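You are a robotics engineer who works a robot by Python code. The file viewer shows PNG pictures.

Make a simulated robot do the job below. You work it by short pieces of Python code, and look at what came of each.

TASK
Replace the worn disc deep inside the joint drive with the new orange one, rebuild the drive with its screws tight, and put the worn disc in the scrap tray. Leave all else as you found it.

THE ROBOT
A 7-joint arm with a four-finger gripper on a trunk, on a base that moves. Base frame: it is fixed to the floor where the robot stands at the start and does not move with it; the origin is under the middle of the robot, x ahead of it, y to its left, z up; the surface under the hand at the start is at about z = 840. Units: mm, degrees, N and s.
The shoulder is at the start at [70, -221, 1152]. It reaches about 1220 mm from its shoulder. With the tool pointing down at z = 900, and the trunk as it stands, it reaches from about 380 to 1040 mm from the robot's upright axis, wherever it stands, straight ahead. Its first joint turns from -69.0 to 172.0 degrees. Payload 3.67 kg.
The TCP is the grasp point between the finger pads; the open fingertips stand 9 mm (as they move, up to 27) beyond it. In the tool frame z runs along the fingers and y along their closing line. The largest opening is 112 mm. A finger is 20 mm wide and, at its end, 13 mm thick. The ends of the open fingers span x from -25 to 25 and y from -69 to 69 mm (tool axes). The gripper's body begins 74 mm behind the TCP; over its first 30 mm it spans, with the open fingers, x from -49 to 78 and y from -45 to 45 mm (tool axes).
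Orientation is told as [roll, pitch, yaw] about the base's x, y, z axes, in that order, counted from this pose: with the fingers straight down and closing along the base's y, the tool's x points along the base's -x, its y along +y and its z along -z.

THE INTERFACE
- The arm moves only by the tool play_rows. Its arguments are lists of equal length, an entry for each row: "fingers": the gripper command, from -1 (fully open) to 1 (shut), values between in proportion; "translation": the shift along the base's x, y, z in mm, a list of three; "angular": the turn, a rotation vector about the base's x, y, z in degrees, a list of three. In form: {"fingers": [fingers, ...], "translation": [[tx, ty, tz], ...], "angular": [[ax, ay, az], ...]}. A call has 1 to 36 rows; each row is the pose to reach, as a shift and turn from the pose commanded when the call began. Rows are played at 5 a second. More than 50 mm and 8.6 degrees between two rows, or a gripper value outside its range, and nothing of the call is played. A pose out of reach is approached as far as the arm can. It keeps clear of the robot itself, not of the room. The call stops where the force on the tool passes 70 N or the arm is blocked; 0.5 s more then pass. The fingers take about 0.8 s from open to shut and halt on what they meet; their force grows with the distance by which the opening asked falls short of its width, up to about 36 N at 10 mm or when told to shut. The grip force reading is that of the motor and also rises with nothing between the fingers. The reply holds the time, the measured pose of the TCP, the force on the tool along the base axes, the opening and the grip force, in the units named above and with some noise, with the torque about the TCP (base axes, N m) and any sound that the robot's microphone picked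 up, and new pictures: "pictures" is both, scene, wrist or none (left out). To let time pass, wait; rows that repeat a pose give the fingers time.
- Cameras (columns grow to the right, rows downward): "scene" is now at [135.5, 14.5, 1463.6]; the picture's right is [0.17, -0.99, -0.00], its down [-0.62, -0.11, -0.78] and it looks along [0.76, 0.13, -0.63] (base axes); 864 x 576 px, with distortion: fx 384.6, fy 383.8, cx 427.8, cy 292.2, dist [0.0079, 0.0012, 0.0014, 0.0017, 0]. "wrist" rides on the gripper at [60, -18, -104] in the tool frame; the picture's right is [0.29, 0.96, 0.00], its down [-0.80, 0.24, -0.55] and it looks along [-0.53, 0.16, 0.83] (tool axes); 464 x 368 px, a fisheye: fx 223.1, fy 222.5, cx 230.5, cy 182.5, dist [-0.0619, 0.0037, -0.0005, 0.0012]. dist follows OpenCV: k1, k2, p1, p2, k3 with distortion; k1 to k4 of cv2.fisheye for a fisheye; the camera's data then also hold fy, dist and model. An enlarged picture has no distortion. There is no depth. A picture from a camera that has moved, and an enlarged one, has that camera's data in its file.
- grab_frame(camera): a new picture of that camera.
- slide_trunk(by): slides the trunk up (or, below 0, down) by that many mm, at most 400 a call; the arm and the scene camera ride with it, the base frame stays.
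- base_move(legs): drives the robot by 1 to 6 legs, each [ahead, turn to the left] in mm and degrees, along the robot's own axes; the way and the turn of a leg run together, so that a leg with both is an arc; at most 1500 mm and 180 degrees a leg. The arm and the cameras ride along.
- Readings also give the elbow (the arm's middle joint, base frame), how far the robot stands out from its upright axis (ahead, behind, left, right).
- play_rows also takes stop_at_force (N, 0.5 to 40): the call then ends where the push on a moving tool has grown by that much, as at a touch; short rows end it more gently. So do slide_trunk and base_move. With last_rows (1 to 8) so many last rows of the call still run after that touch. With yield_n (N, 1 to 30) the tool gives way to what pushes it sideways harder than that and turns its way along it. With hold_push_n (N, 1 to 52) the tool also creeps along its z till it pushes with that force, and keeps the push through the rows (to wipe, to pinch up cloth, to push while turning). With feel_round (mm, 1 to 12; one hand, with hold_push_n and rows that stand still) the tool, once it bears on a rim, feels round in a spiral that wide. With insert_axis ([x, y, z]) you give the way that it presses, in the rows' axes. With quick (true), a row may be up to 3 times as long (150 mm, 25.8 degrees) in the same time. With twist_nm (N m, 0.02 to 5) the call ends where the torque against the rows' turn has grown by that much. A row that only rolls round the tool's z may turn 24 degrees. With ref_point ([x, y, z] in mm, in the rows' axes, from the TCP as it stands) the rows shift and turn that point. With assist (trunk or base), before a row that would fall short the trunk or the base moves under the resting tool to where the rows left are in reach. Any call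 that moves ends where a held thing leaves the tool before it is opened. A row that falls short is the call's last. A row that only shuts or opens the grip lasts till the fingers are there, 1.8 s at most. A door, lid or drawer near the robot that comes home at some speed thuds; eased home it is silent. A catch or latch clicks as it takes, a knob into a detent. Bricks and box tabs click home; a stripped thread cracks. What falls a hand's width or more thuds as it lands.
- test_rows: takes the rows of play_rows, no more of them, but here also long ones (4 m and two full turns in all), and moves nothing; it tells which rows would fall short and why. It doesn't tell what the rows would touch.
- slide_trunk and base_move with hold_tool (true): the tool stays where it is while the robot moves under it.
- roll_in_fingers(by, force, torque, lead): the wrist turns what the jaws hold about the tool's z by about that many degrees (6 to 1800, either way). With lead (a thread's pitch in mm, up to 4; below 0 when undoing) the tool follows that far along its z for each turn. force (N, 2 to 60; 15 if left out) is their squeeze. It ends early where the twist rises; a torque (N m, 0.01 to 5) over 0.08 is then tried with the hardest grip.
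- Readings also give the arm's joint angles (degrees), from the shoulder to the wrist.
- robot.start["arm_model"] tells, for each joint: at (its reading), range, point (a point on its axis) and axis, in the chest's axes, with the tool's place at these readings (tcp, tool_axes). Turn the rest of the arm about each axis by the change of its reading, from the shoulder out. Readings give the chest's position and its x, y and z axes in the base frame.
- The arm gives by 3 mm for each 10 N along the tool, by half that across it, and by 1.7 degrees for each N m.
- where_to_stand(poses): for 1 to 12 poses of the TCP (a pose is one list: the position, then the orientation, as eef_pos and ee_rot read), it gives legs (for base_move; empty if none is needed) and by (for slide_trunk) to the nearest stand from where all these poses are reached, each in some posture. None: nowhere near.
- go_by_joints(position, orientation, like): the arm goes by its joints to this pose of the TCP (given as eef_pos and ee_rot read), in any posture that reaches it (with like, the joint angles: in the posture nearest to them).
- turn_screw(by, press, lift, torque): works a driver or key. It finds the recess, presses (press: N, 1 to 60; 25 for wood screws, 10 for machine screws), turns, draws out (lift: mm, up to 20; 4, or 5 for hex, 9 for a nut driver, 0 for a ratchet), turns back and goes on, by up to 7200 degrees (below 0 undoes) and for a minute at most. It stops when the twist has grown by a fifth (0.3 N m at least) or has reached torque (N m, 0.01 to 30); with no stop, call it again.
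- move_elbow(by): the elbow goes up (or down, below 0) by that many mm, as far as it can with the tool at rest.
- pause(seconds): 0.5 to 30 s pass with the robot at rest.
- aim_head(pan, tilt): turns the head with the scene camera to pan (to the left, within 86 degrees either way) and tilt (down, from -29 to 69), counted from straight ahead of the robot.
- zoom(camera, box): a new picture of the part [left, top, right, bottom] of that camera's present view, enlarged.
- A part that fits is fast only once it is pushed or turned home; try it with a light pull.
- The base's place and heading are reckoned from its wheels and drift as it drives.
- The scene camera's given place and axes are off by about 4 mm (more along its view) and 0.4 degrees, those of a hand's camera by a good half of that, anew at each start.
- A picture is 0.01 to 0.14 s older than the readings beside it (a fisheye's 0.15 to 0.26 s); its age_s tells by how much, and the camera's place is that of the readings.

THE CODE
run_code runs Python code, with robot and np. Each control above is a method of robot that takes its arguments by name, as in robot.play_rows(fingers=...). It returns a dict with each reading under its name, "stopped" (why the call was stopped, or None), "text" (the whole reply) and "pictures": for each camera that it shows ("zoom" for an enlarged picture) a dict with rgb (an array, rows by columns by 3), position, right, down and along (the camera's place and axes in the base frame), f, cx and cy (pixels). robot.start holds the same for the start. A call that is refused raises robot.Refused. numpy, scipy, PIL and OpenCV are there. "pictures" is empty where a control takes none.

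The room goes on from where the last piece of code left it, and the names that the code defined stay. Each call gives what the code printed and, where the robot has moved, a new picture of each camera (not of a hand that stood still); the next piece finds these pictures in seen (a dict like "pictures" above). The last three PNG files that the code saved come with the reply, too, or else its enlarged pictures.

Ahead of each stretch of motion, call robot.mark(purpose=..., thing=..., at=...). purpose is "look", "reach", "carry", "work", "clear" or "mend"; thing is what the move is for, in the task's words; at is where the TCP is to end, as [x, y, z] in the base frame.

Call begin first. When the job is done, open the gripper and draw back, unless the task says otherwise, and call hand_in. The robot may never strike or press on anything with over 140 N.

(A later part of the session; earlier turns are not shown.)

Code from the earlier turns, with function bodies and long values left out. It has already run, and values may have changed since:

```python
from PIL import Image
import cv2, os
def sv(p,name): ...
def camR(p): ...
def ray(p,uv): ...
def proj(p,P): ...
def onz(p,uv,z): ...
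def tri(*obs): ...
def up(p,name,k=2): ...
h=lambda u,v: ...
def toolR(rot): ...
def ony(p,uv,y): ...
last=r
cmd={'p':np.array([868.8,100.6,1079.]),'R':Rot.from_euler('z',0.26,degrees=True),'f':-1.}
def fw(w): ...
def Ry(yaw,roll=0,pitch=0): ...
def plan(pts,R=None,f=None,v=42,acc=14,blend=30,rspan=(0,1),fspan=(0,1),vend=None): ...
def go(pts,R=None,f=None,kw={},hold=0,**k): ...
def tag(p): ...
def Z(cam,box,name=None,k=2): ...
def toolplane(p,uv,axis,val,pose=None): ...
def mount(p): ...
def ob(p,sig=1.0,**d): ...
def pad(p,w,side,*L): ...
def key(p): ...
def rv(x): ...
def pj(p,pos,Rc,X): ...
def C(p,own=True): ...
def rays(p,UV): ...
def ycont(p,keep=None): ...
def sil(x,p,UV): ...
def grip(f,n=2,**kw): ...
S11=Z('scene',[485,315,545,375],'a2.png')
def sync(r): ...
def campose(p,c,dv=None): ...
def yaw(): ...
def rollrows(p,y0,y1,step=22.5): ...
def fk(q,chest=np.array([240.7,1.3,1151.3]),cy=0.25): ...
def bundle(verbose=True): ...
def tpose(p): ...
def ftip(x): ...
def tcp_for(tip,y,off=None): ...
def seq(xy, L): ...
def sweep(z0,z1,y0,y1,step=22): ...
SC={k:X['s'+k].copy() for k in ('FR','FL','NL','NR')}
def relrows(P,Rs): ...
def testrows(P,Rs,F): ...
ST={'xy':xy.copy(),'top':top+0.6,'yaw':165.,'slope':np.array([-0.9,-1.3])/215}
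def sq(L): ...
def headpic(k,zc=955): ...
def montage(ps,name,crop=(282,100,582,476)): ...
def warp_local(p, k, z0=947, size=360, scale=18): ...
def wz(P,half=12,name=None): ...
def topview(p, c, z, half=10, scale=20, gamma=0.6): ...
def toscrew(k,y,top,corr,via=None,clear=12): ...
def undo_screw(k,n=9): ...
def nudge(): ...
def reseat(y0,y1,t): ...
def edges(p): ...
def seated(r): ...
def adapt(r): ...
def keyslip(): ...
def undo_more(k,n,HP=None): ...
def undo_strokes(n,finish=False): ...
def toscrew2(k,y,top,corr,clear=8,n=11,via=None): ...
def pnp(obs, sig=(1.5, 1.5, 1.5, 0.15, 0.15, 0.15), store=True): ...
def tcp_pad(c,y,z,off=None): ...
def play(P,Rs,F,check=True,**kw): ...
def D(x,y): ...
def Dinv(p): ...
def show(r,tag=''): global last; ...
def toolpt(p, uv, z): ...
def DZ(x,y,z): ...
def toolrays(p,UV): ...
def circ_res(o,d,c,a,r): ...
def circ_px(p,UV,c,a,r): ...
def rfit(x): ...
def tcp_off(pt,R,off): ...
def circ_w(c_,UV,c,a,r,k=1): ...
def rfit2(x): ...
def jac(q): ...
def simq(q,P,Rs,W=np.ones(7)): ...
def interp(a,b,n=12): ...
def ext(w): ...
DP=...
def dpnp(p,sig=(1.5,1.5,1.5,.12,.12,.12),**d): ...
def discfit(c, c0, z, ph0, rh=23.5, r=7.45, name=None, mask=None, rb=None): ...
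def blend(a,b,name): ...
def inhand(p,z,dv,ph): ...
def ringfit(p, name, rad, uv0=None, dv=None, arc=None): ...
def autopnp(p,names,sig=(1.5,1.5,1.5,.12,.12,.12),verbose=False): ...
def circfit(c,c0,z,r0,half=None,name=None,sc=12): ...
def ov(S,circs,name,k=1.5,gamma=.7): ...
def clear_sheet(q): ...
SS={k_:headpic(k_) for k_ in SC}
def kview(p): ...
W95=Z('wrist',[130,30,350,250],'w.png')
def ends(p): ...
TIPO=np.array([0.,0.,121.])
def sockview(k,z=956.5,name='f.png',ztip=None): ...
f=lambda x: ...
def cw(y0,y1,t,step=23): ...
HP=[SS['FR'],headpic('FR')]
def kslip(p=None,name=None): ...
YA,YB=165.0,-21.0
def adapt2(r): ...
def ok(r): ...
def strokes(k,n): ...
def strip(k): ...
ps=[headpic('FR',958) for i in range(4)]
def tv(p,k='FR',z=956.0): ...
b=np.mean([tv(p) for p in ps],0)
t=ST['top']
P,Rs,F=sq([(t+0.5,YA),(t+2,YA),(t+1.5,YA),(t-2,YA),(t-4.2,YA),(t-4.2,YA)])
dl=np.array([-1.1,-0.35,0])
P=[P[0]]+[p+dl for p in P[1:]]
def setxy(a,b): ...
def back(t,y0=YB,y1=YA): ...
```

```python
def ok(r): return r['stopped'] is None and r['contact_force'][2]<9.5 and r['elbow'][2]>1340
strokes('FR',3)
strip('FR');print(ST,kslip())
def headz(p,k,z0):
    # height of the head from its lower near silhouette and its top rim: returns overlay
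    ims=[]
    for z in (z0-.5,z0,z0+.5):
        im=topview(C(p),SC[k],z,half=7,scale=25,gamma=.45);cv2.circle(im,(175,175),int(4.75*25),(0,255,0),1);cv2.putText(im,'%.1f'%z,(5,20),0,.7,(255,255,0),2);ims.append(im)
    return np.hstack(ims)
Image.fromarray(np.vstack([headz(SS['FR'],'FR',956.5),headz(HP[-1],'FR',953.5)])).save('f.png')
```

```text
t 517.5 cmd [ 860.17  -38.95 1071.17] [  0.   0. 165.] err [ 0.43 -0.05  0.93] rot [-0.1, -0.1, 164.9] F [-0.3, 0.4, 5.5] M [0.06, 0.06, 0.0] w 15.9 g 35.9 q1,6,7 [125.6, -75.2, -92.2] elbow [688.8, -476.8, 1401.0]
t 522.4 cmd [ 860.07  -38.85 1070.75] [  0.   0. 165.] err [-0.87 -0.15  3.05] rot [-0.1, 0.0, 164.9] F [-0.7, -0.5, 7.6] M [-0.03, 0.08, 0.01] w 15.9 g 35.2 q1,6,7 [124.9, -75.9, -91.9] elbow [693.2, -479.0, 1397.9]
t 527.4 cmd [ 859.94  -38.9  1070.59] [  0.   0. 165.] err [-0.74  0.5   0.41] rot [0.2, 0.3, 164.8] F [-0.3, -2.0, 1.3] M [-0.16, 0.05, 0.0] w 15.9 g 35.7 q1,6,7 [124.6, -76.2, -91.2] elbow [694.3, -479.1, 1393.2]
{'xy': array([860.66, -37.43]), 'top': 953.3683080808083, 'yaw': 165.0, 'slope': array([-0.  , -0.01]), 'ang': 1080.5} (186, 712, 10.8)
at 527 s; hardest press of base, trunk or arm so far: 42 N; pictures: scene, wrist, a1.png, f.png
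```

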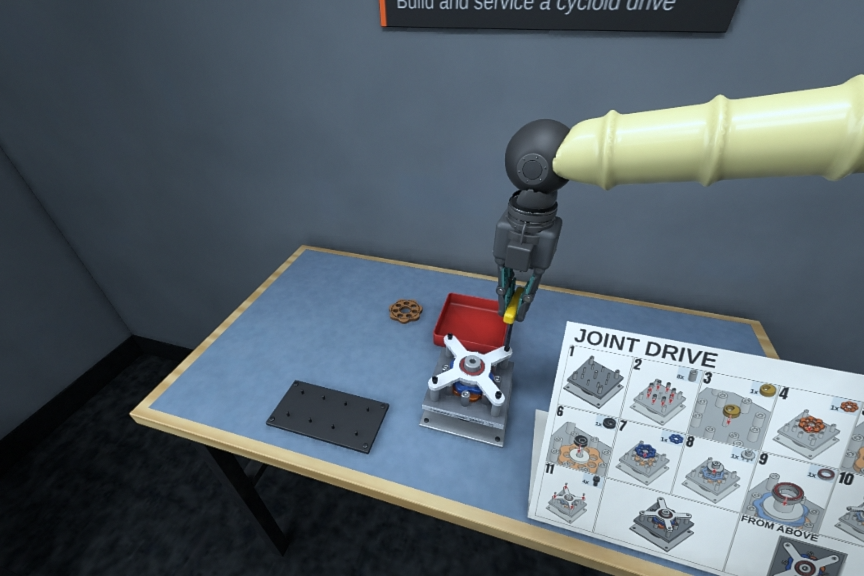

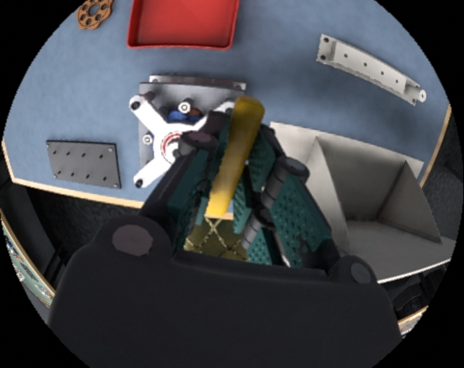

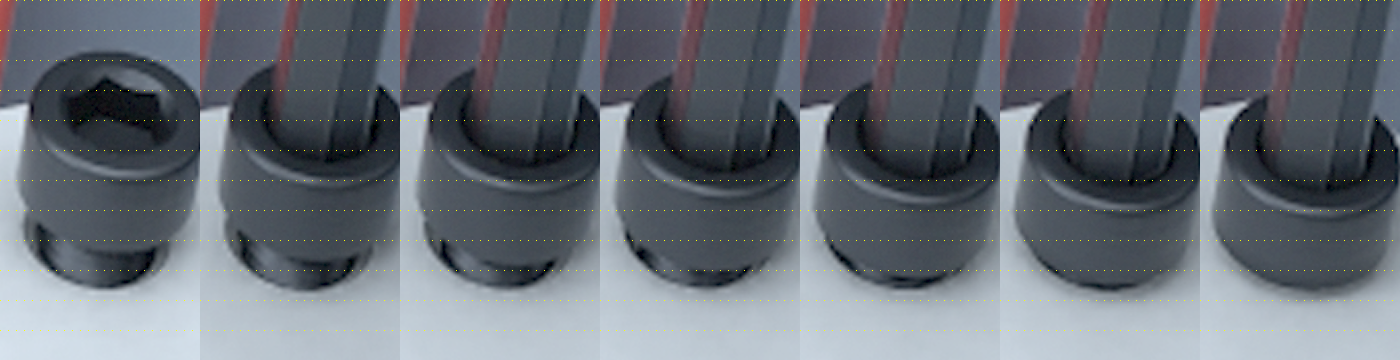

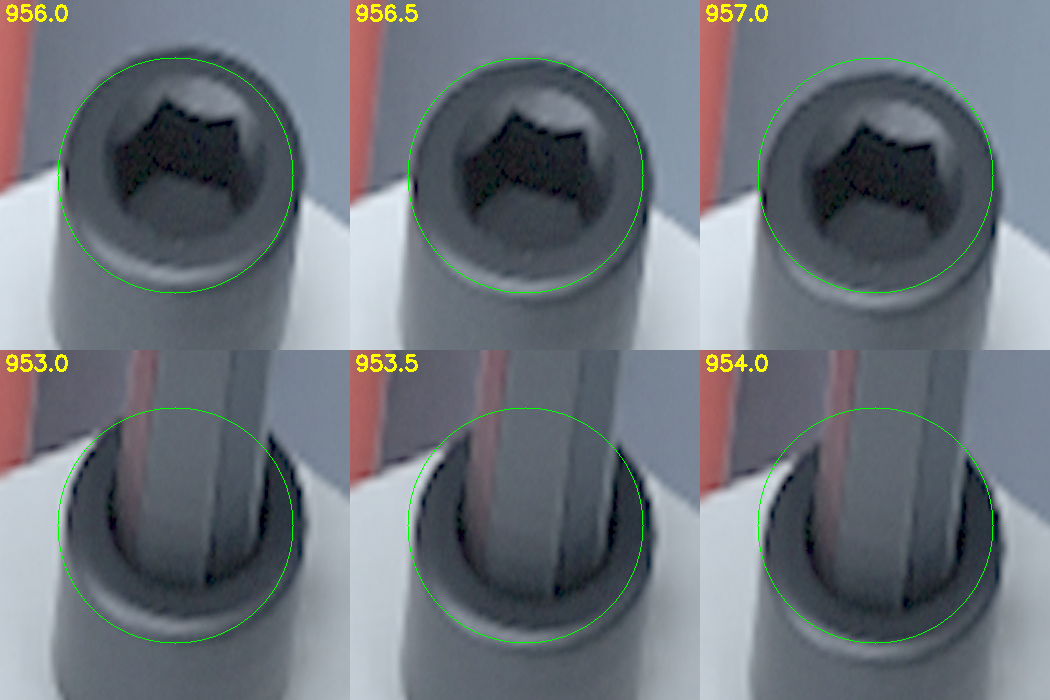

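```python
cand=[]
def scan(n_,v,d=0):
    if isinstance(v,dict) and 'rgb' in v and 'cmd' in v and v.get('cam')=='scene':
        try:
            uv=proj(C(v),np.r_[SC['FR'][:2],953])[0]
            if 0<uv[0]<864 and 0<uv[1]<576: cand.append((n_,round(v['f']),np.round(v['cmd'][0]).tolist(),v))
        except Exception as e: pass
    elif d<1 and isinstance(v,(list,tuple)) and len(v)<40:
        for i,x in enumerate(v): scan('%s[%d]'%(n_,i),x,d+1)
    elif d<1 and isinstance(v,dict) and len(v)<40:
        for i,x in v.items(): scan('%s[%r]'%(n_,i),x,d+1)
for n_,v in list(globals().items()):
    if n_ not in ('cand','v'): scan(n_,v)
for c_ in cand: print(c_[:3])
```

```text
('Z0', 2457, [629.0, 97.0, 1079.0])
('p', 4705, [862.0, -37.0, 1074.0])
('Sd', 1774, [869.0, 101.0, 1079.0])
('S', 2012, [862.0, -37.0, 1074.0])
('cs', 2012, [862.0, -37.0, 1074.0])
('S10', 1384, [859.0, -39.0, 1082.0])
('S11', 3688, [859.0, -39.0, 1082.0])
('S12', 6023, [858.0, -38.0, 1062.0])
('S13', 1384, [863.0, -39.0, 1068.0])
('Sd2', 1774, [862.0, -37.0, 1070.0])
('S13c', 1384, [863.0, -39.0, 1068.0])
('HP[0]', 6023, [929.0, -387.0, 1002.0])
('HP[1]', 6023, [861.0, -38.0, 1072.0])
('HP[2]', 6023, [860.0, -39.0, 1072.0])
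('HP[3]', 6023, [860.0, -39.0, 1072.0])
('HP[4]', 6023, [860.0, -39.0, 1071.0])
('HP[5]', 6023, [860.0, -39.0, 1071.0])
('HP[6]', 6023, [860.0, -39.0, 1071.0])
('ps[0]', 6023, [861.0, -38.0, 1073.0])
('ps[1]', 6023, [861.0, -38.0, 1073.0])
('ps[2]', 6023, [861.0, -38.0, 1073.0])
('ps[3]', 6023, [861.0, -38.0, 1073.0])
('S23', 1773, [813.0, 19.0, 1003.0])
('S24', 1773, [813.0, 18.0, 984.0])
('S25', 1773, [813.0, 18.0, 994.0])
('S26', 1773, [813.0, 18.0, 1042.0])
('S30', 2768, [888.0, 400.0, 914.0])
('S32', 2216, [881.0, 11.0, 972.0])
('S33', 4429, [881.0, 12.0, 938.0])
('S35', 2216, [746.0, 27.0, 962.0])
('S43', 2014, [815.0, 18.0, 985.0])
('S45', 2771, [816.0, 19.0, 938.0])
('S46', 2768, [816.0, 19.0, 976.0])
('S49', 2768, [815.0, 21.0, 978.0])
('S52', 2768, [816.0, 22.0, 982.0])
('S55', 2768, [815.0, 19.0, 962.0])
('S57', 2462, [815.0, 19.0, 977.0])
("SS['FR']", 6023, [929.0, -387.0, 1002.0])
at 527 s; hardest press of base, trunk or arm so far: 42 N; pictures: none, as the robot has not moved
```

```python
print(S11.get('st'),S11['position'],HP[-1]['position'])
Image.fromarray(np.vstack([headz(S11,'FR',953.0),headz(HP[-1],'FR',953.0)])).save('f.png')
Image.fromarray(np.hstack([warp_local(p,'FR',size=480,scale=26) for p in (S11,HP[-1])])).save('f2.png')
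```

```text
None [ 376.1   15.8 1463.5] [ 376.    15.1 1461.4]
at 527 s; hardest press of base, trunk or arm so far: 42 N; pictures: f.png, f2.png
```

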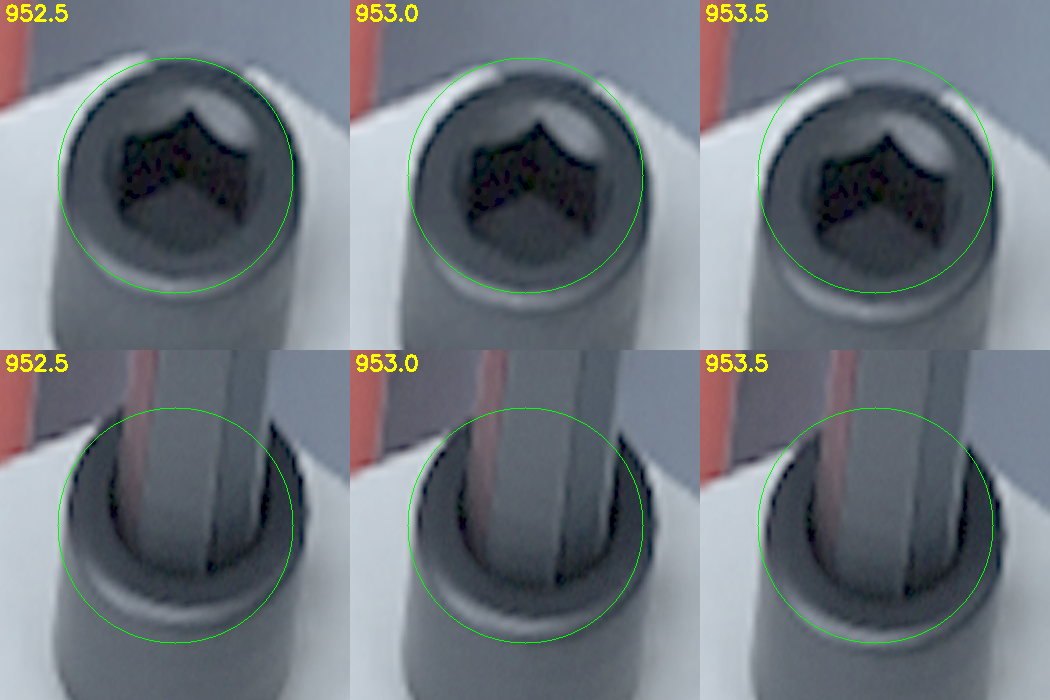

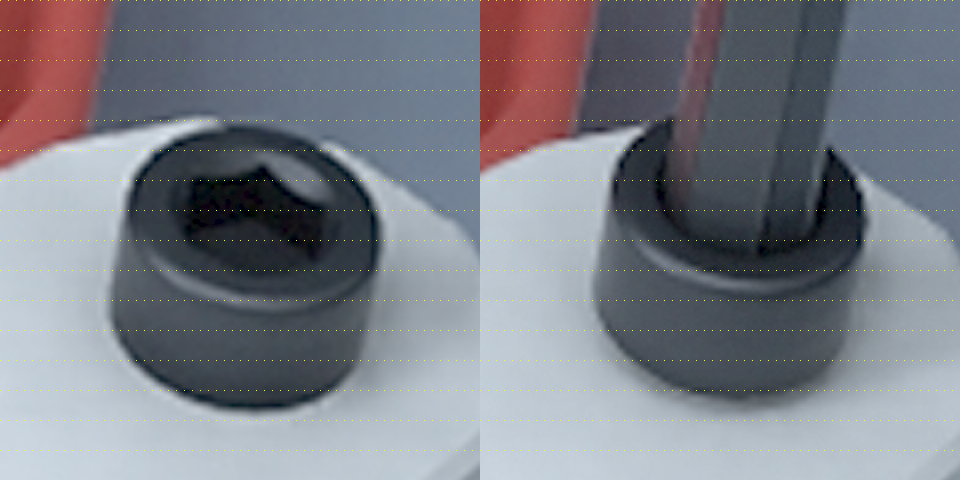

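```python
good=strokes('FR',1)
def finish(yfast,yend,step=3,tw=0.15):
    y=ST['yaw'];t=ST['top'];z=lambda yy:t-4.8-(y-yy)/360
    Ys=[y-8] if yfast<y-8 else []
    cur=Ys[-1] if Ys else y
    if Ys:
        rem=cur-yfast
        tail=[d for d in (14,8,5) if rem>=27];n=int(np.ceil((rem-sum(tail))/23))
        for d in [(rem-sum(tail))/n]*n+tail: cur-=d;Ys.append(cur)
    while cur>yend+1e-6 and len(Ys)<36: cur-=step;Ys.append(cur)
    r=play(*sq([(z(a),a) for a in Ys]),twist_nm=tw)
    yn=cmd['R'].as_euler('xyz',degrees=True)[2];ST['ang']+=y-yn-(6 if y==YA else 0);ST['top']=t-(y-yn)/360;ST['yaw']=yn
    return r
if good:
    r=finish(45,-35)
    r=robot.pause(seconds=0.5);show(r)
    HP.append(headpic('FR'));Image.fromarray(np.hstack([warp_local(p,'FR',size=480,scale=26) for p in (S11,HP[-1])])).save('f2.png');print(ST,kslip())
```

```text
t 532.6 cmd [ 859.85  -39.16 1069.67] [  0.   0. 165.] err [ 1.55 -0.04  0.13] rot [0.1, -0.2, 165.0] F [-0.1, 0.9, 3.1] M [0.0, 0.01, 0.0] w 15.9 g 35.3 q1,6,7 [123.9, -76.6, -91.4] elbow [695.6, -478.5, 1391.7]
t 539.9 cmd [ 860.59  -37.54 1068.3 ] [  0.   0. -36.] err [ 0.41 -1.26  2.4 ] rot [0.2, -0.5, -36.3] F [1.0, -0.7, 4.1] M [-0.02, -0.19, 0.07] w 15.9 g 35.6 q1,6,7 [149.4, -50.4, 87.8] elbow [597.5, -328.8, 1571.2]
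t 540.4 cmd [ 860.59  -37.54 1068.3 ] [  0.   0. -36.] err [ 0.61 -1.26  2.4 ] rot [0.1, -0.4, -36.4] F [1.2, -0.9, 3.6] M [0.05, -0.2, 0.06] w 15.9 g 35.5 q1,6,7 [149.4, -50.4, 87.8] elbow [597.5, -328.8, 1571.2]
   | mean force: [1.52, -0.24, 4.13]
{'xy': array([860.65, -37.43]), 'top': np.float64(952.1039141414144), 'yaw': np.float64(-36.0), 'slope': array([-0.  , -0.01]), 'ang': np.float64(1455.5)} (168, 710, 11.3)
at 540 s; hardest press of base, trunk or arm so far: 42 N; pictures: scene, wrist, f2.png
```

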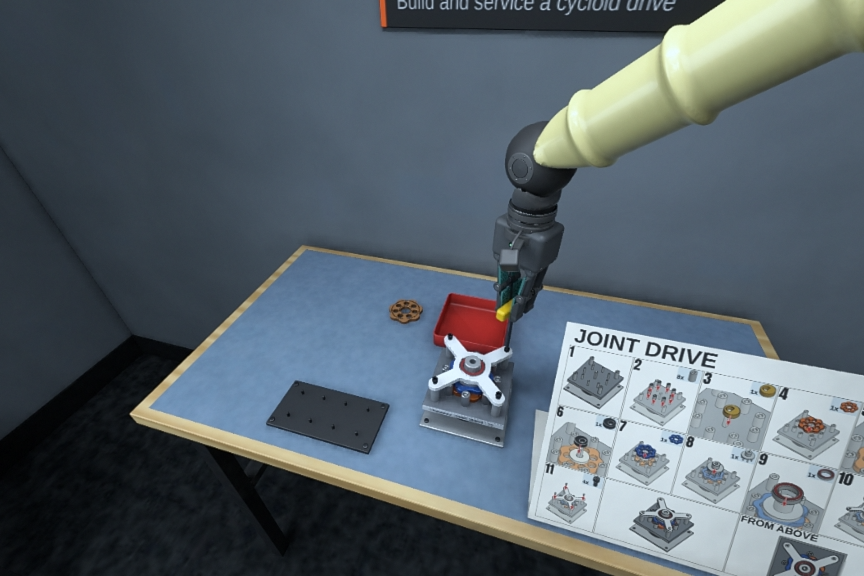

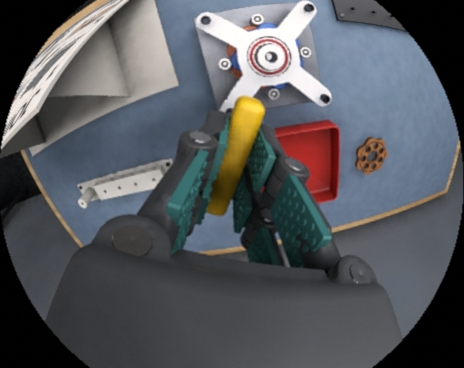

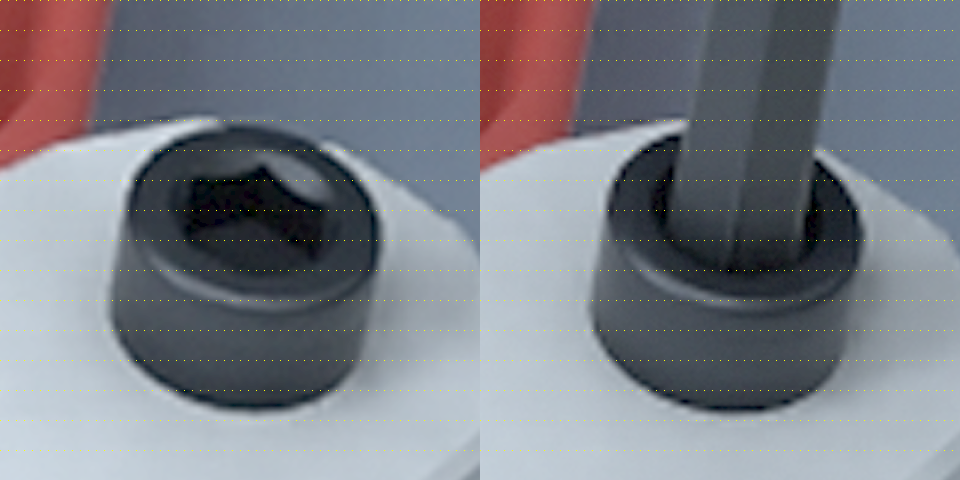

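```python
def tighten(dmax,step,tw):
    y=ST['yaw'];t=ST['top'];n=int(round(dmax/step))
    L=[(t-5.2,y-step*(i+1)) for i in range(n)]
    r=play(*sq(L),twist_nm=tw)
    yn=cmd['R'].as_euler('xyz',degrees=True)[2];ST['ang']+=y-yn;ST['yaw']=yn
    return r
r=tighten(24,2,0.25)
r=robot.pause(seconds=0.5);show(r);print(ST)
```

```text
t 545.2 cmd [ 860.3  -38.2 1069.8] [  0.3  -0.1 -58.6] err [0. 0. 0.] rot [0.3, -0.1, -58.6] F [-0.2, 1.2, 1.2] M [0.1, 0.05, 0.1] w 15.9 g 35.6 q1,6,7 [151.9, -47.7, 104.5] elbow [582.1, -299.2, 1589.8]
   | stopped in row 12: the torque grew by the amount asked; the commanded pose is now the measured one
t 545.7 cmd [ 860.3  -38.2 1069.8] [  0.3  -0.1 -58.6] err [0.  0.4 0. ] rot [0.3, -0.3, -58.7] F [-0.7, 0.4, 0.5] M [-0.01, 0.03, 0.11] w 15.9 g 35.6 q1,6,7 [151.9, -47.8, 104.5] elbow [582.5, -292.7, 1588.1]
   | mean force: [-0.19, -0.35, 0.24]
{'xy': array([860.65, -37.43]), 'top': np.float64(952.1039141414144), 'yaw': np.float64(-58.599999999999994), 'slope': array([-0.  , -0.01]), 'ang': np.float64(1478.1)}
at 546 s; hardest press of base, trunk or arm so far: 42 N; pictures: scene, wrist
```

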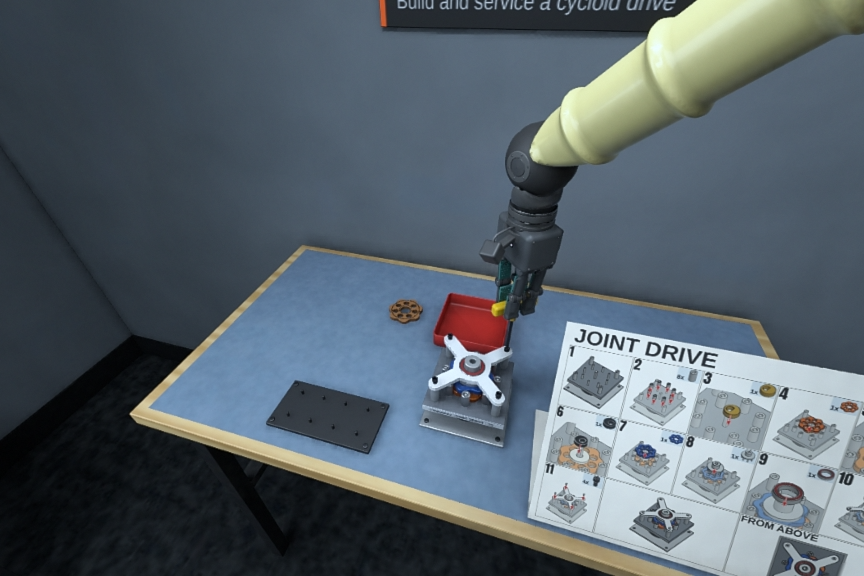

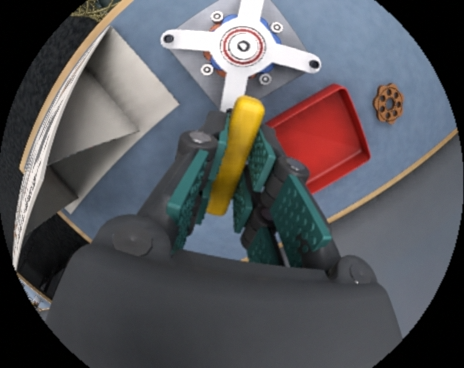

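```python
def nudge(d,dz=0,n=2):
    p0=cmd['p'].copy();y=cmd['R'].as_euler('xyz',degrees=True)[2];R1=cmd['R']
    P=[p0+[0,0,dz*(i+1)/n] for i in range(n)];Rs=[Ry(-d*(i+1)/n)*R1 for i in range(n)]
    r=play(P+[P[-1]]*2,Rs+[Rs[-1]]*2,[1]*(n+2));ST['yaw']=y-d;ST['ang']+=d
    return r
r=nudge(4,-1.3)
print(kslip())
```

```text
t 546.6 cmd [ 860.3  -38.2 1068.5] [  0.3  -0.1 -62.6] err [ 0.9 -0.4  2.3] rot [0.1, -0.4, -62.2] F [-0.6, -0.4, 3.5] M [-0.08, 0.09, 0.3] w 15.9 g 36.0 q1,6,7 [152.3, -47.4, 106.9] elbow [576.6, -289.8, 1593.4]
   | mean force: [0.54, -1.33, 3.84]
(170, 710, 11.3)
at 547 s; hardest press of base, trunk or arm so far: 42 N; pictures: scene, wrist, 942_zoom.png
```

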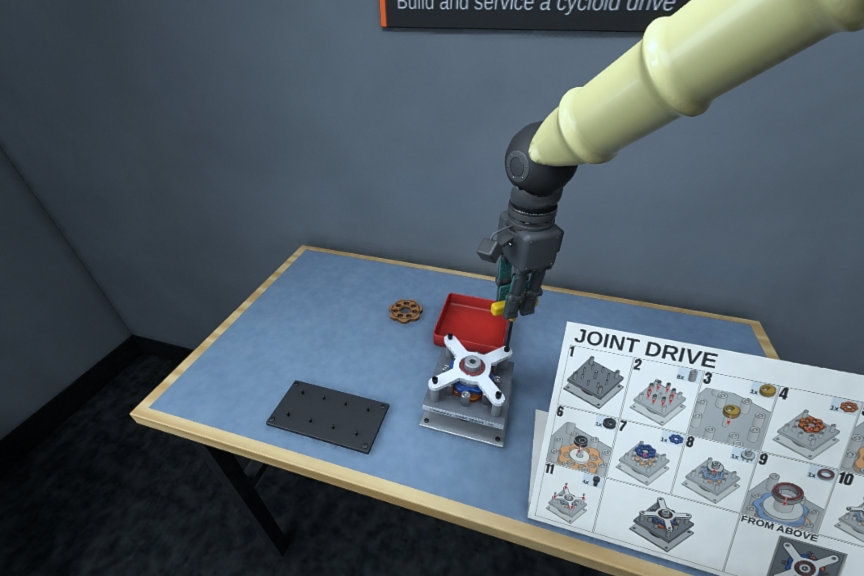

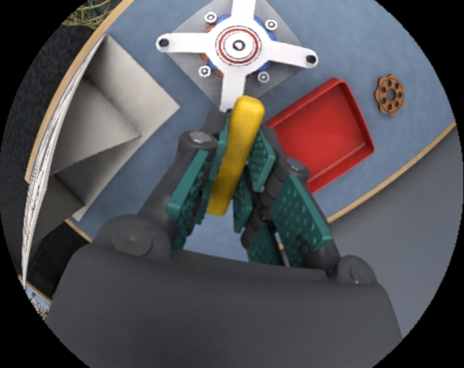

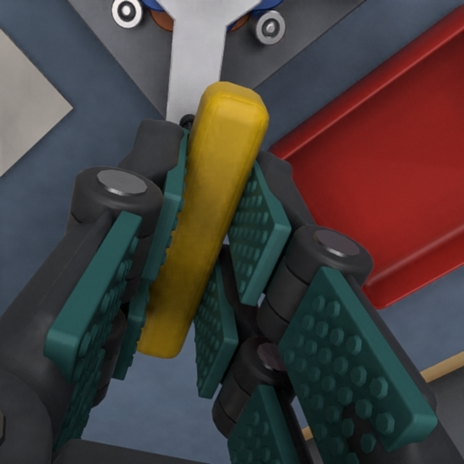

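```python
def avgz(box,n=6):
    ps=[Z('scene',box) for i in range(n)];q=dict(ps[0]);q['rgb']=np.mean([p['rgb'] for p in ps],0).astype(np.uint8);return q
u,v=proj(C(robot.grab_frame(camera='scene')['pictures']['scene']|{'cam':'scene','cmd':(cmd['p'],cmd['R'])}),np.r_[SC['FR'][:2],935])[0];print(u,v)
Sn=avgz([u-30,v-20,u+30,v+20],2)
def vview(p,k,size=(700,420),scale=9,zc=928):
    # resample on the vertical plane through the screw that faces the camera
    c=C(p);P0=np.r_[SC[k][:2],zc];d=P0[:2]-np.array([376,15.5]);d/=np.linalg.norm(d);e=np.r_[d[1],-d[0],0]
    a=(np.arange(size[1])-size[1]/2)/scale;b=-(np.arange(size[0])-size[0]/2)/scale
    P=P0+b[:,None,None]*np.array([0,0,1.])+a[None,:,None]*e
    uv=proj(c,P.reshape(-1,3)).astype(np.float32).reshape(size[0],size[1],2)
    return cv2.remap(p['rgb'],uv[...,0],uv[...,1],cv2.INTER_CUBIC)
A=vview(S11,'FR',(900,420));B=vview(Sn,'FR',(900,420))
Image.fromarray(np.hstack([A,B])).save('f.png')
```

```text
505.4983270457002 354.58762748504694
at 547 s; hardest press of base, trunk or arm so far: 42 N; pictures: f.png
```

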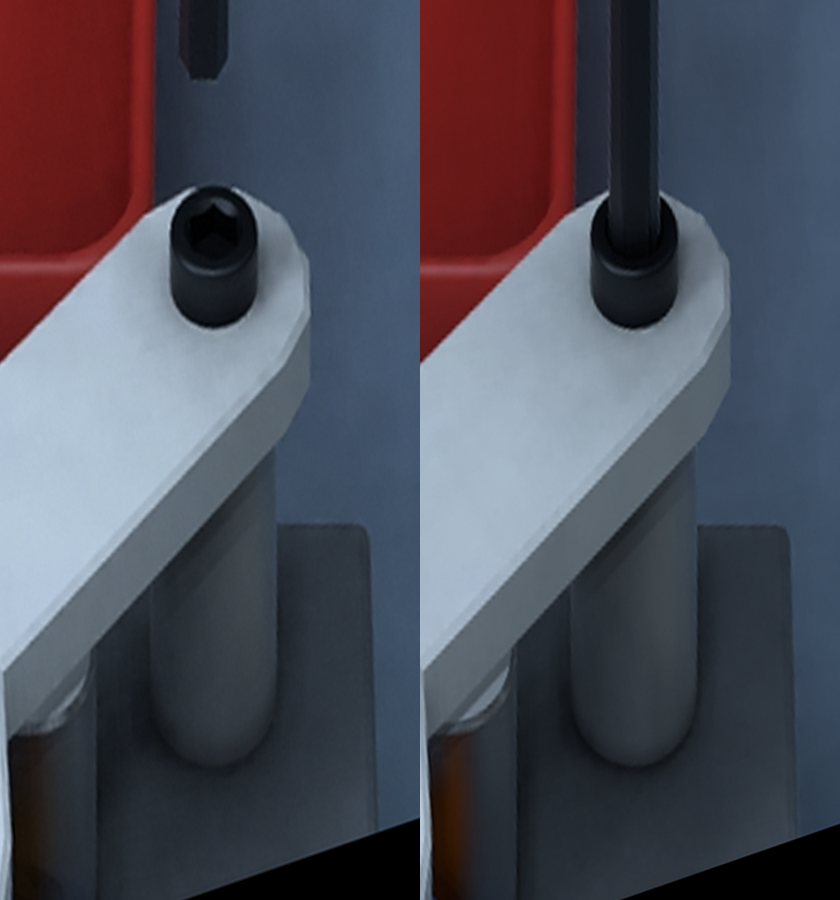

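```python
def prof(im,r0,r1,c0,c1):
    g=im[r0:r1,c0:c1].astype(float).mean((1,2));return g
def shift(a,b):
    da=np.gradient(cv2.GaussianBlur(a[:,None],(1,0),0,sigmaY=1.5)[:,0]);db=np.gradient(cv2.GaussianBlur(b[:,None],(1,0),0,sigmaY=1.5)[:,0]);x=np.arange(len(a))
    ss=np.arange(-5,5,.02);sc_=[np.corrcoef(da[6:-6],np.interp(x+s,x,db)[6:-6])[0,1] for s in ss];i=np.argmax(sc_);return round(ss[i]/9,3),round(sc_[i],3)
for nm,p in (('now',Sn),('1455',HP[-1]),('1260',HP[-2]),('1080',HP[-3])):
    B=vview(p,'FR',(900,420))
    print(nm,[(n_,shift(prof(A,*w),prof(B,*w))) for n_,w in (('rim',(255,290,200,228)),('foot',(310,345,200,228)),('plate',(505,545,290,350)),('post',(745,790,200,228)),('tray',(240,290,40,80)))])
```

```text
now [('rim', (np.float64(0.069), np.float64(0.993))), ('foot', (np.float64(0.078), np.float64(0.997))), ('plate', (np.float64(0.124), np.float64(0.998))), ('post', (np.float64(-0.024), np.float64(0.979))), ('tray', (np.float64(0.273), np.float64(0.997)))]
numpy/lib/_function_base_impl.py:3065: RuntimeWarning: invalid value encountered in divide
  c /= stddev[:, None]
numpy/lib/_function_base_impl.py:3066: RuntimeWarning: invalid value encountered in divide
  c /= stddev[None, :]
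1455 [('rim', (np.float64(0.047), np.float64(0.996))), ('foot', (np.float64(0.067), np.float64(0.995))), ('plate', (np.float64(0.116), np.float64(0.996))), ('post', (np.float64(-0.556), np.float64(nan))), ('tray', (np.float64(0.218), np.float64(0.998)))]
1260 [('rim', (np.float64(-0.531), np.float64(0.993))), ('foot', (np.float64(-0.144), np.float64(0.891))), ('plate', (np.float64(0.064), np.float64(0.987))), ('post', (np.float64(-0.556), np.float64(nan))), ('tray', (np.float64(0.216), np.float64(0.99)))]
1080 [('rim', (np.float64(0.436), np.float64(0.132))), ('foot', (np.float64(-0.556), np.float64(0.689))), ('plate', (np.float64(0.131), np.float64(0.985))), ('post', (np.float64(-0.556), np.float64(nan))), ('tray', (np.float64(0.3), np.float64(0.996)))]
at 547 s; hardest press of base, trunk or arm so far: 42 N; pictures: none, as the robot has not moved
```

```python
r=nudge(12,-.3,3)
if r['moment'][2]<0.52: r=nudge(12,0,3)
print(kslip(),ST['ang'])
```

```text
t 547.7 cmd [ 860.3  -38.2 1068.2] [  0.3  -0.1 -74.6] err [ 1.  -0.6  2.6] rot [0.1, -0.2, -74.2] F [-0.1, -0.3, 7.3] M [0.0, 0.16, 0.38] w 16.3 g 35.7 q1,6,7 [153.5, -46.3, 115.7] elbow [574.5, -269.5, 1598.7]
   | mean force: [-0.49, -0.26, 5.49]
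t 548.8 cmd [ 860.3  -38.2 1068.2] [  0.3  -0.1 -86.6] err [ 1.  -0.7  2.6] rot [0.2, -0.1, -85.8] F [-0.7, 0.2, 2.0] M [0.06, 0.01, 0.61] w 16.3 g 35.8 q1,6,7 [154.8, -45.0, 123.2] elbow [561.9, -248.9, 1607.7]
   | mean force: [-0.42, 0.09, 2.78]
(170, 710, 11.3) 1506.1
at 549 s; hardest press of base, trunk or arm so far: 42 N; pictures: scene, wrist, 951_zoom.png
```

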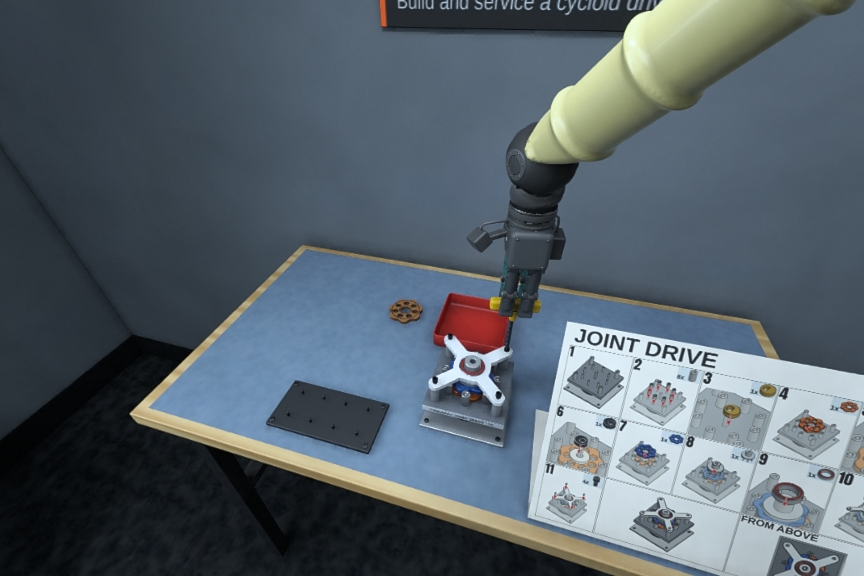

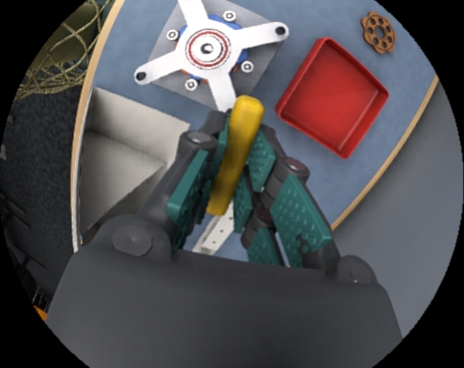

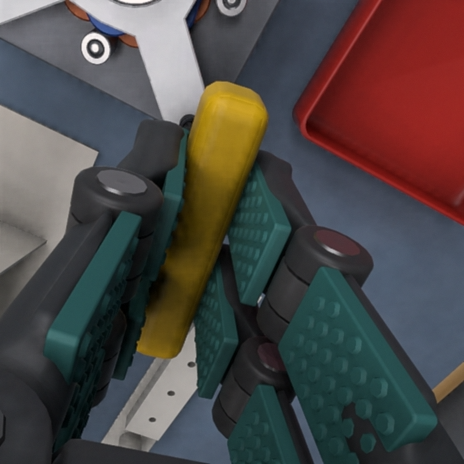

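```python
r=nudge(15,-.3,3)
print(kslip(),ST['ang'])
Q=simq(r['joint angles'],[cmd['p']+[0,0,15]]*1+[np.r_[SC['NL'][:2],1090]]*14,[cmd['R']]+[Ry(y) for y in np.linspace(-95,168,14)])
print(np.round(Q[-1]),clear_sheet(Q[-1]))
```

```text
t 550.0 cmd [ 860.3  -38.2 1067.9] [   0.3   -0.1 -101.6] err [ 0.9 -0.6  2.9] rot [0.1, -0.3, -100.3] F [-2.1, -0.1, 5.6] M [0.02, 0.06, 0.81] w 16.3 g 35.6 q1,6,7 [156.0, -44.1, 133.3] elbow [558.1, -224.3, 1612.1]
   | mean force: [-0.81, -0.78, 6.04]
(168, 710, 11.3) 1521.1
[120.  24.  79. 119. -65. -79. -77.] (184, [740.0, -398.0, 1388.0])
at 550 s; hardest press of base, trunk or arm so far: 42 N; pictures: scene, wrist, 955_zoom.png
```

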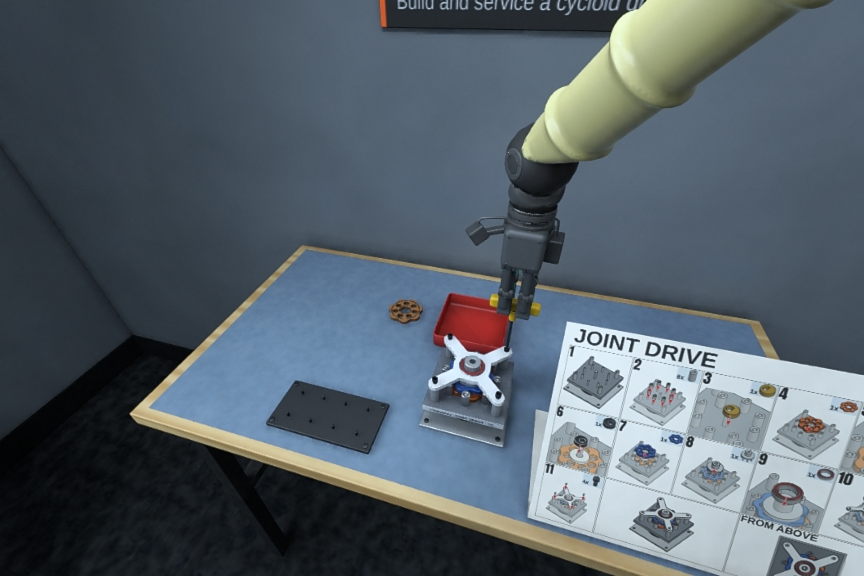

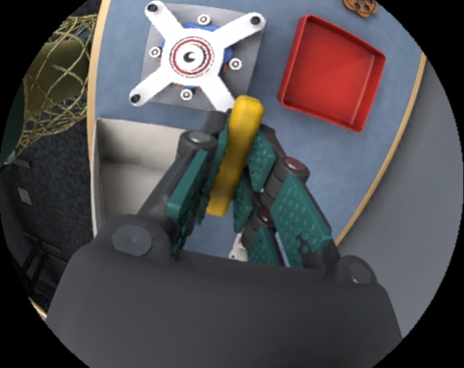

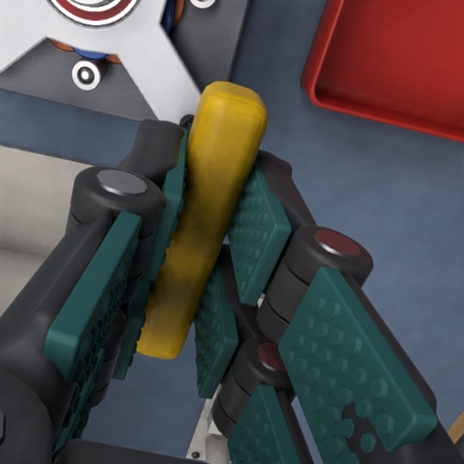

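```python
NAME={'FR':'far right','FL':'far left','NL':'near left','NR':'near right'}
def hop(k,y,corr,top=956.4,ztip=970,hover=3.5,n=12):
    p0=cmd['p'].copy();R1=cmd['R'];y0=R1.as_euler('xyz',degrees=True)[2]
    ST['top']=top;ST['yaw']=y;ST['ang']=0
    a=SC[k][:2]+np.array(corr);setxy(a+[-.2,-.25],a+[.7,1.1]);ST['xy']+=a-(ST['xy']+(y+50)*ST['slope'])
    tgt=sq([(top+hover,y)])[0][0];zt=ztip+TIPO[2]
    robot.mark(purpose='work',thing=NAME[k]+' screw',at=[float(v) for v in tgt-[0,0,hover+4.2]])
    P=[p0+[0,0,.5],p0+[0,0,3],p0+[0,0,9],np.r_[p0[:2],zt-3]];Rs=[Ry(6)*R1,Ry(8)*R1,Ry(8)*R1,Ry(y0+15)];y0+=15
    for i in range(1,n+1):
        t=i/n;u=t*t*(3-2*t);ur=0.6*t+0.4*u
        z=zt if t<0.8 else zt+(tgt[2]+3-zt)*(t-0.8)/0.2
        P.append(np.r_[p0[:2]+(tgt[:2]-p0[:2])*u,z]);Rs.append(Ry(y0+(y-y0)*ur))
    P+=[tgt,tgt,tgt];Rs+=[Ry(y)]*3
    Q=simq(last['joint angles'],P,Rs);print(np.round(Q[-1]),clear_sheet(Q[-1]))
    return play(P,Rs,[1]*len(P),quick=True)
r=hop('NL',108.5,(-0.5,-0.5))
sockview('NL',ztip=959.0);print(kslip())
W97=Z('wrist',[130,30,350,250],'w.png')
```

```text
[129.  21.  69. 120. -60. -69. -22.] (184, [706.0, -376.0, 1454.0])
t 554.0 cmd [ 768.54   76.2  1080.9 ] [  0.    0.  108.5] err [-0.04 -0.6  -0.6 ] rot [-0.2, -0.2, 108.1] F [0.1, 0.1, -0.6] M [-0.01, 0.02, 0.04] w 15.9 g 35.9 q1,6,7 [129.3, -69.0, -22.2] elbow [704.2, -374.5, 1456.0]
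   | mean force: [0.17, 0.15, -0.77]
(186, 600, 26.9)
at 554 s; hardest press of base, trunk or arm so far: 42 N; pictures: scene, wrist, f.png, w.png
```

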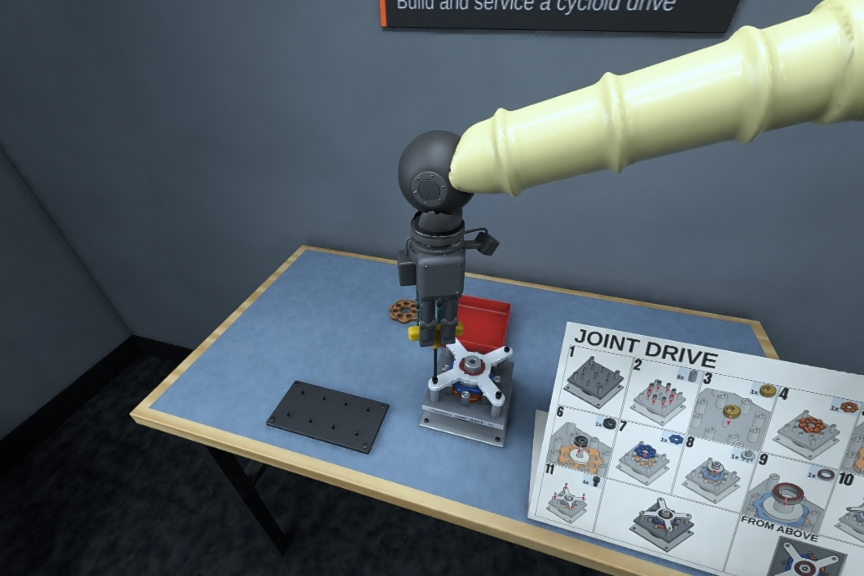

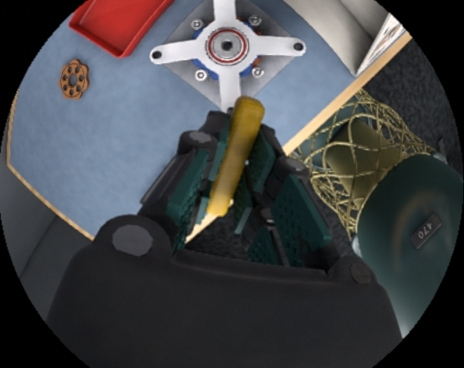

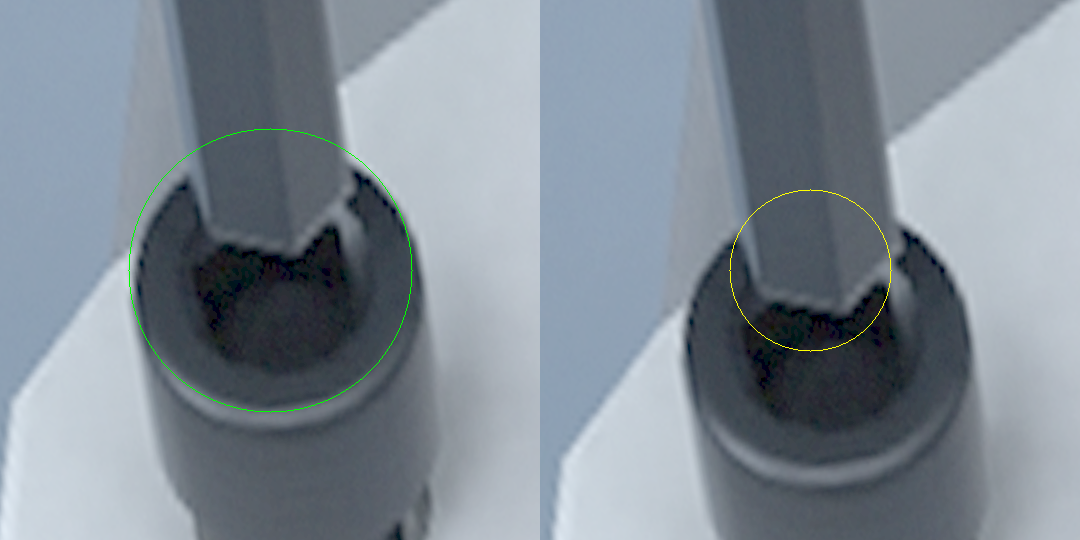

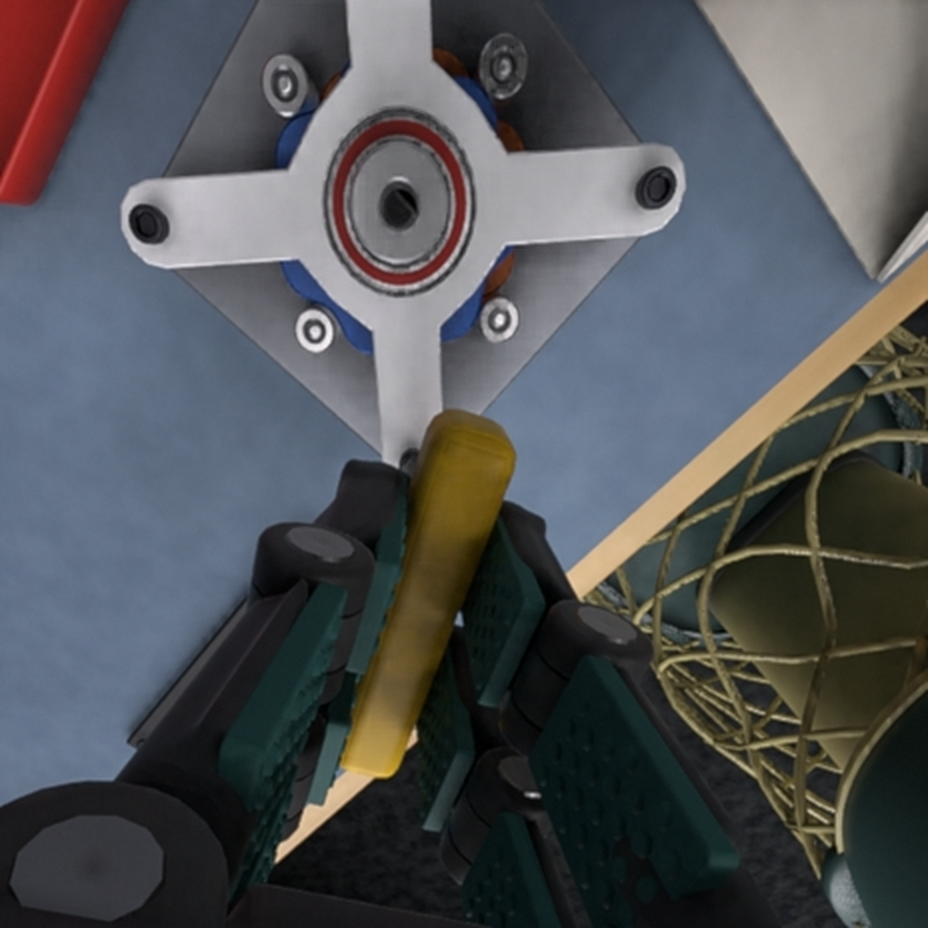

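```python
DP['sFL']=np.r_[SC['FL'][:2],956.3];DP['sNR']=np.r_[SC['NR'][:2],956.3];DP['sNL']=np.r_[SC['NL'][:2],956.3];DP['sFR']=np.r_[SC['FR'][:2],952.4]
b=dpnp(W97,sig=(2,2,2,.2,.2,.2),rF=(285,85),rR=(503,66),rL=(314,331),rN=(499,320),sFL=(146,224),sNR=(657,188))
def tipw(p,L=121.6):
    P0,Rt=tpose(p);return P0+Rt@np.array([0,0,L])
print(tipw(W97)-np.r_[SC['NL'][:2],0])
b=dpnp(W95,sig=(2,2,8,.2,.2,.2),rF=(279,450),rL=(165,546),sFL=(110,429),sNL=(137,681));print(tipw(W95,122.5)-np.r_[SC['FR'][:2],0],'was about +1.5,+1.1,956.5')
```

```text
pnp [ 0.87  0.5   0.48  0.07 -0.06 -0.05] rms px 0.3713462488032365
[  0.5    0.15 959.78]
pnp [ 1.16 -0.4   7.04  0.05 -0.11  0.16] rms px 0.47461262314063574
[  2.96   1.05 958.54] was about +1.5,+1.1,956.5
at 554 s; hardest press of base, trunk or arm so far: 42 N; pictures: none, as the robot has not moved
```

```python
def insert(dl=(0,0)):
    ST['xy']=ST['xy']+np.array(dl);t=ST['top'];y=ST['yaw']
    return play(*sq([(t+2,y),(t+.5,y),(t-2,y),(t-4.2,y)]))
r=insert((-0.6,-0.1))
sockview('NL',z=956.2);
YA,YB=135.0,-111.0
L,t=cw(108.5,YB,ST['top']);P,Rs,F=sq(L+back(t,YB,YA));print(len(P),testrows(P,Rs,F)[:300])
Q=simq(last['joint angles'],P,Rs);print([ (np.round(q).tolist(),clear_sheet(q)) for q in (Q[len(L)-1],Q[-1])])
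```

```text
t 555.1 cmd [ 767.94   76.1  1073.2 ] [  0.    0.  108.5] err [1.56 0.8  2.1 ] rot [-0.2, -0.3, 108.1] F [0.5, 0.3, -0.1] M [0.07, -0.01, -0.02] w 15.9 g 35.2 q1,6,7 [129.1, -68.3, -21.9] elbow [707.5, -375.5, 1452.2]
29 every row is in reach
[([163.0, -9.0, 32.0, 120.0, -3.0, -41.0, 147.0], (185, [490.0, -122.0, 1631.0])), ([124.0, 23.0, 73.0, 120.0, -63.0, -73.0, -46.0], (183, [726.0, -387.0, 1420.0]))]
at 555 s; hardest press of base, trunk or arm so far: 42 N; pictures: scene, wrist, f.png
```

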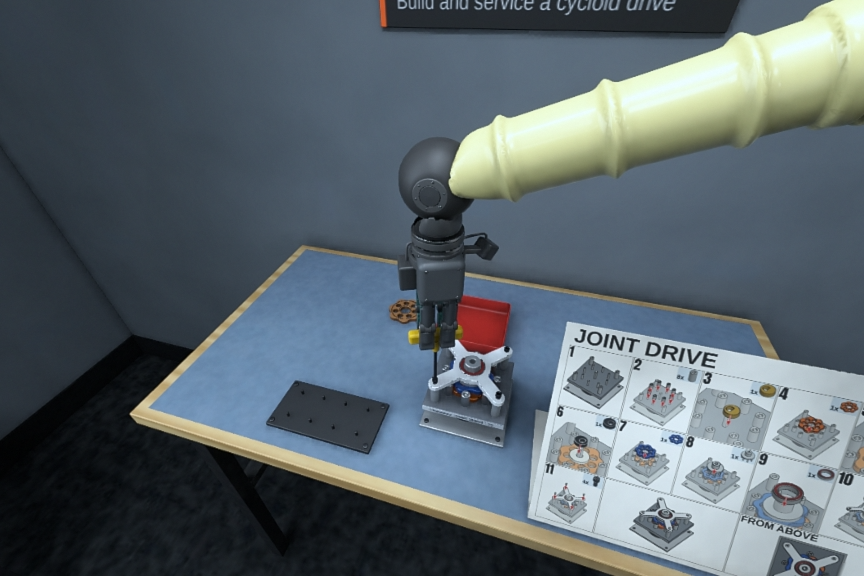

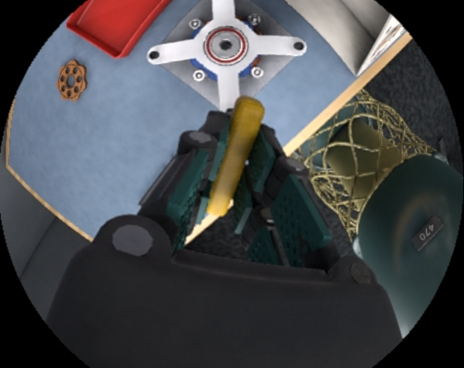

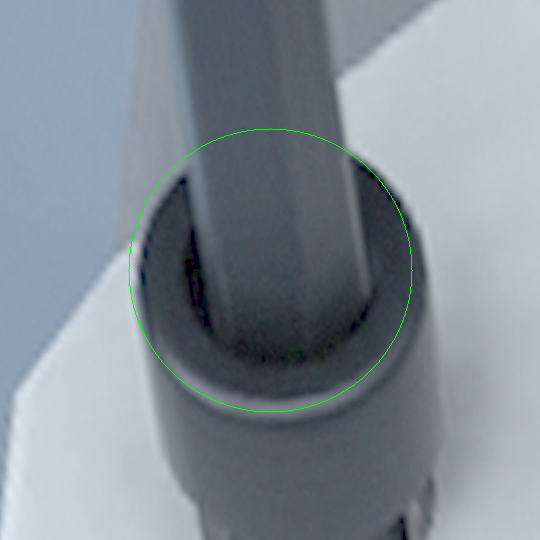

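```python
ST['top']-=1.1
def strokes(k,n,yb=None,ya=None):
    for i in range(n):
        b_=YB if yb is None else yb;a_=YA if ya is None else ya
        L,t=cw(ST['yaw'],b_,ST['top']);ST['ang']+=ST['yaw']-b_-6
        r=play(*sq(L+back(t,b_,a_)));ST['top']=t;ST['yaw']=a_
        HP.append(headpic(k))
        if not ok(r): print('NOT SEATED');return False
        adapt2(r)
    return True
HP=[SS['NL']]
strokes('NL',2);strip('NL');print(ST,kslip())
```

```text
t 561.0 cmd [ 767.81   75.9  1071.51] [  0.   0. 135.] err [ 1.89 -0.5   1.89] rot [-0.4, 0.1, 135.1] F [1.8, 0.0, 4.3] M [-0.02, -0.16, 0.0] w 15.9 g 35.9 q1,6,7 [124.5, -72.6, -46.1] elbow [725.1, -389.7, 1420.8]
t 567.3 cmd [ 768.07   75.87 1070.78] [  0.   0. 135.] err [ 0.53 -0.37  3.32] rot [-0.1, -0.3, 135.1] F [0.1, 0.0, 9.4] M [-0.03, 0.1, 0.01] w 15.9 g 36.0 q1,6,7 [123.9, -73.5, -46.3] elbow [728.7, -390.8, 1415.9]
{'xy': array([768.8 ,  77.16]), 'top': 954.5372474747475, 'yaw': 135.0, 'slope': array([-0.  , -0.01]), 'ang': 453.5} (182, 720, 9.0)
at 567 s; hardest press of base, trunk or arm so far: 42 N; pictures: scene, wrist, a1.png
```

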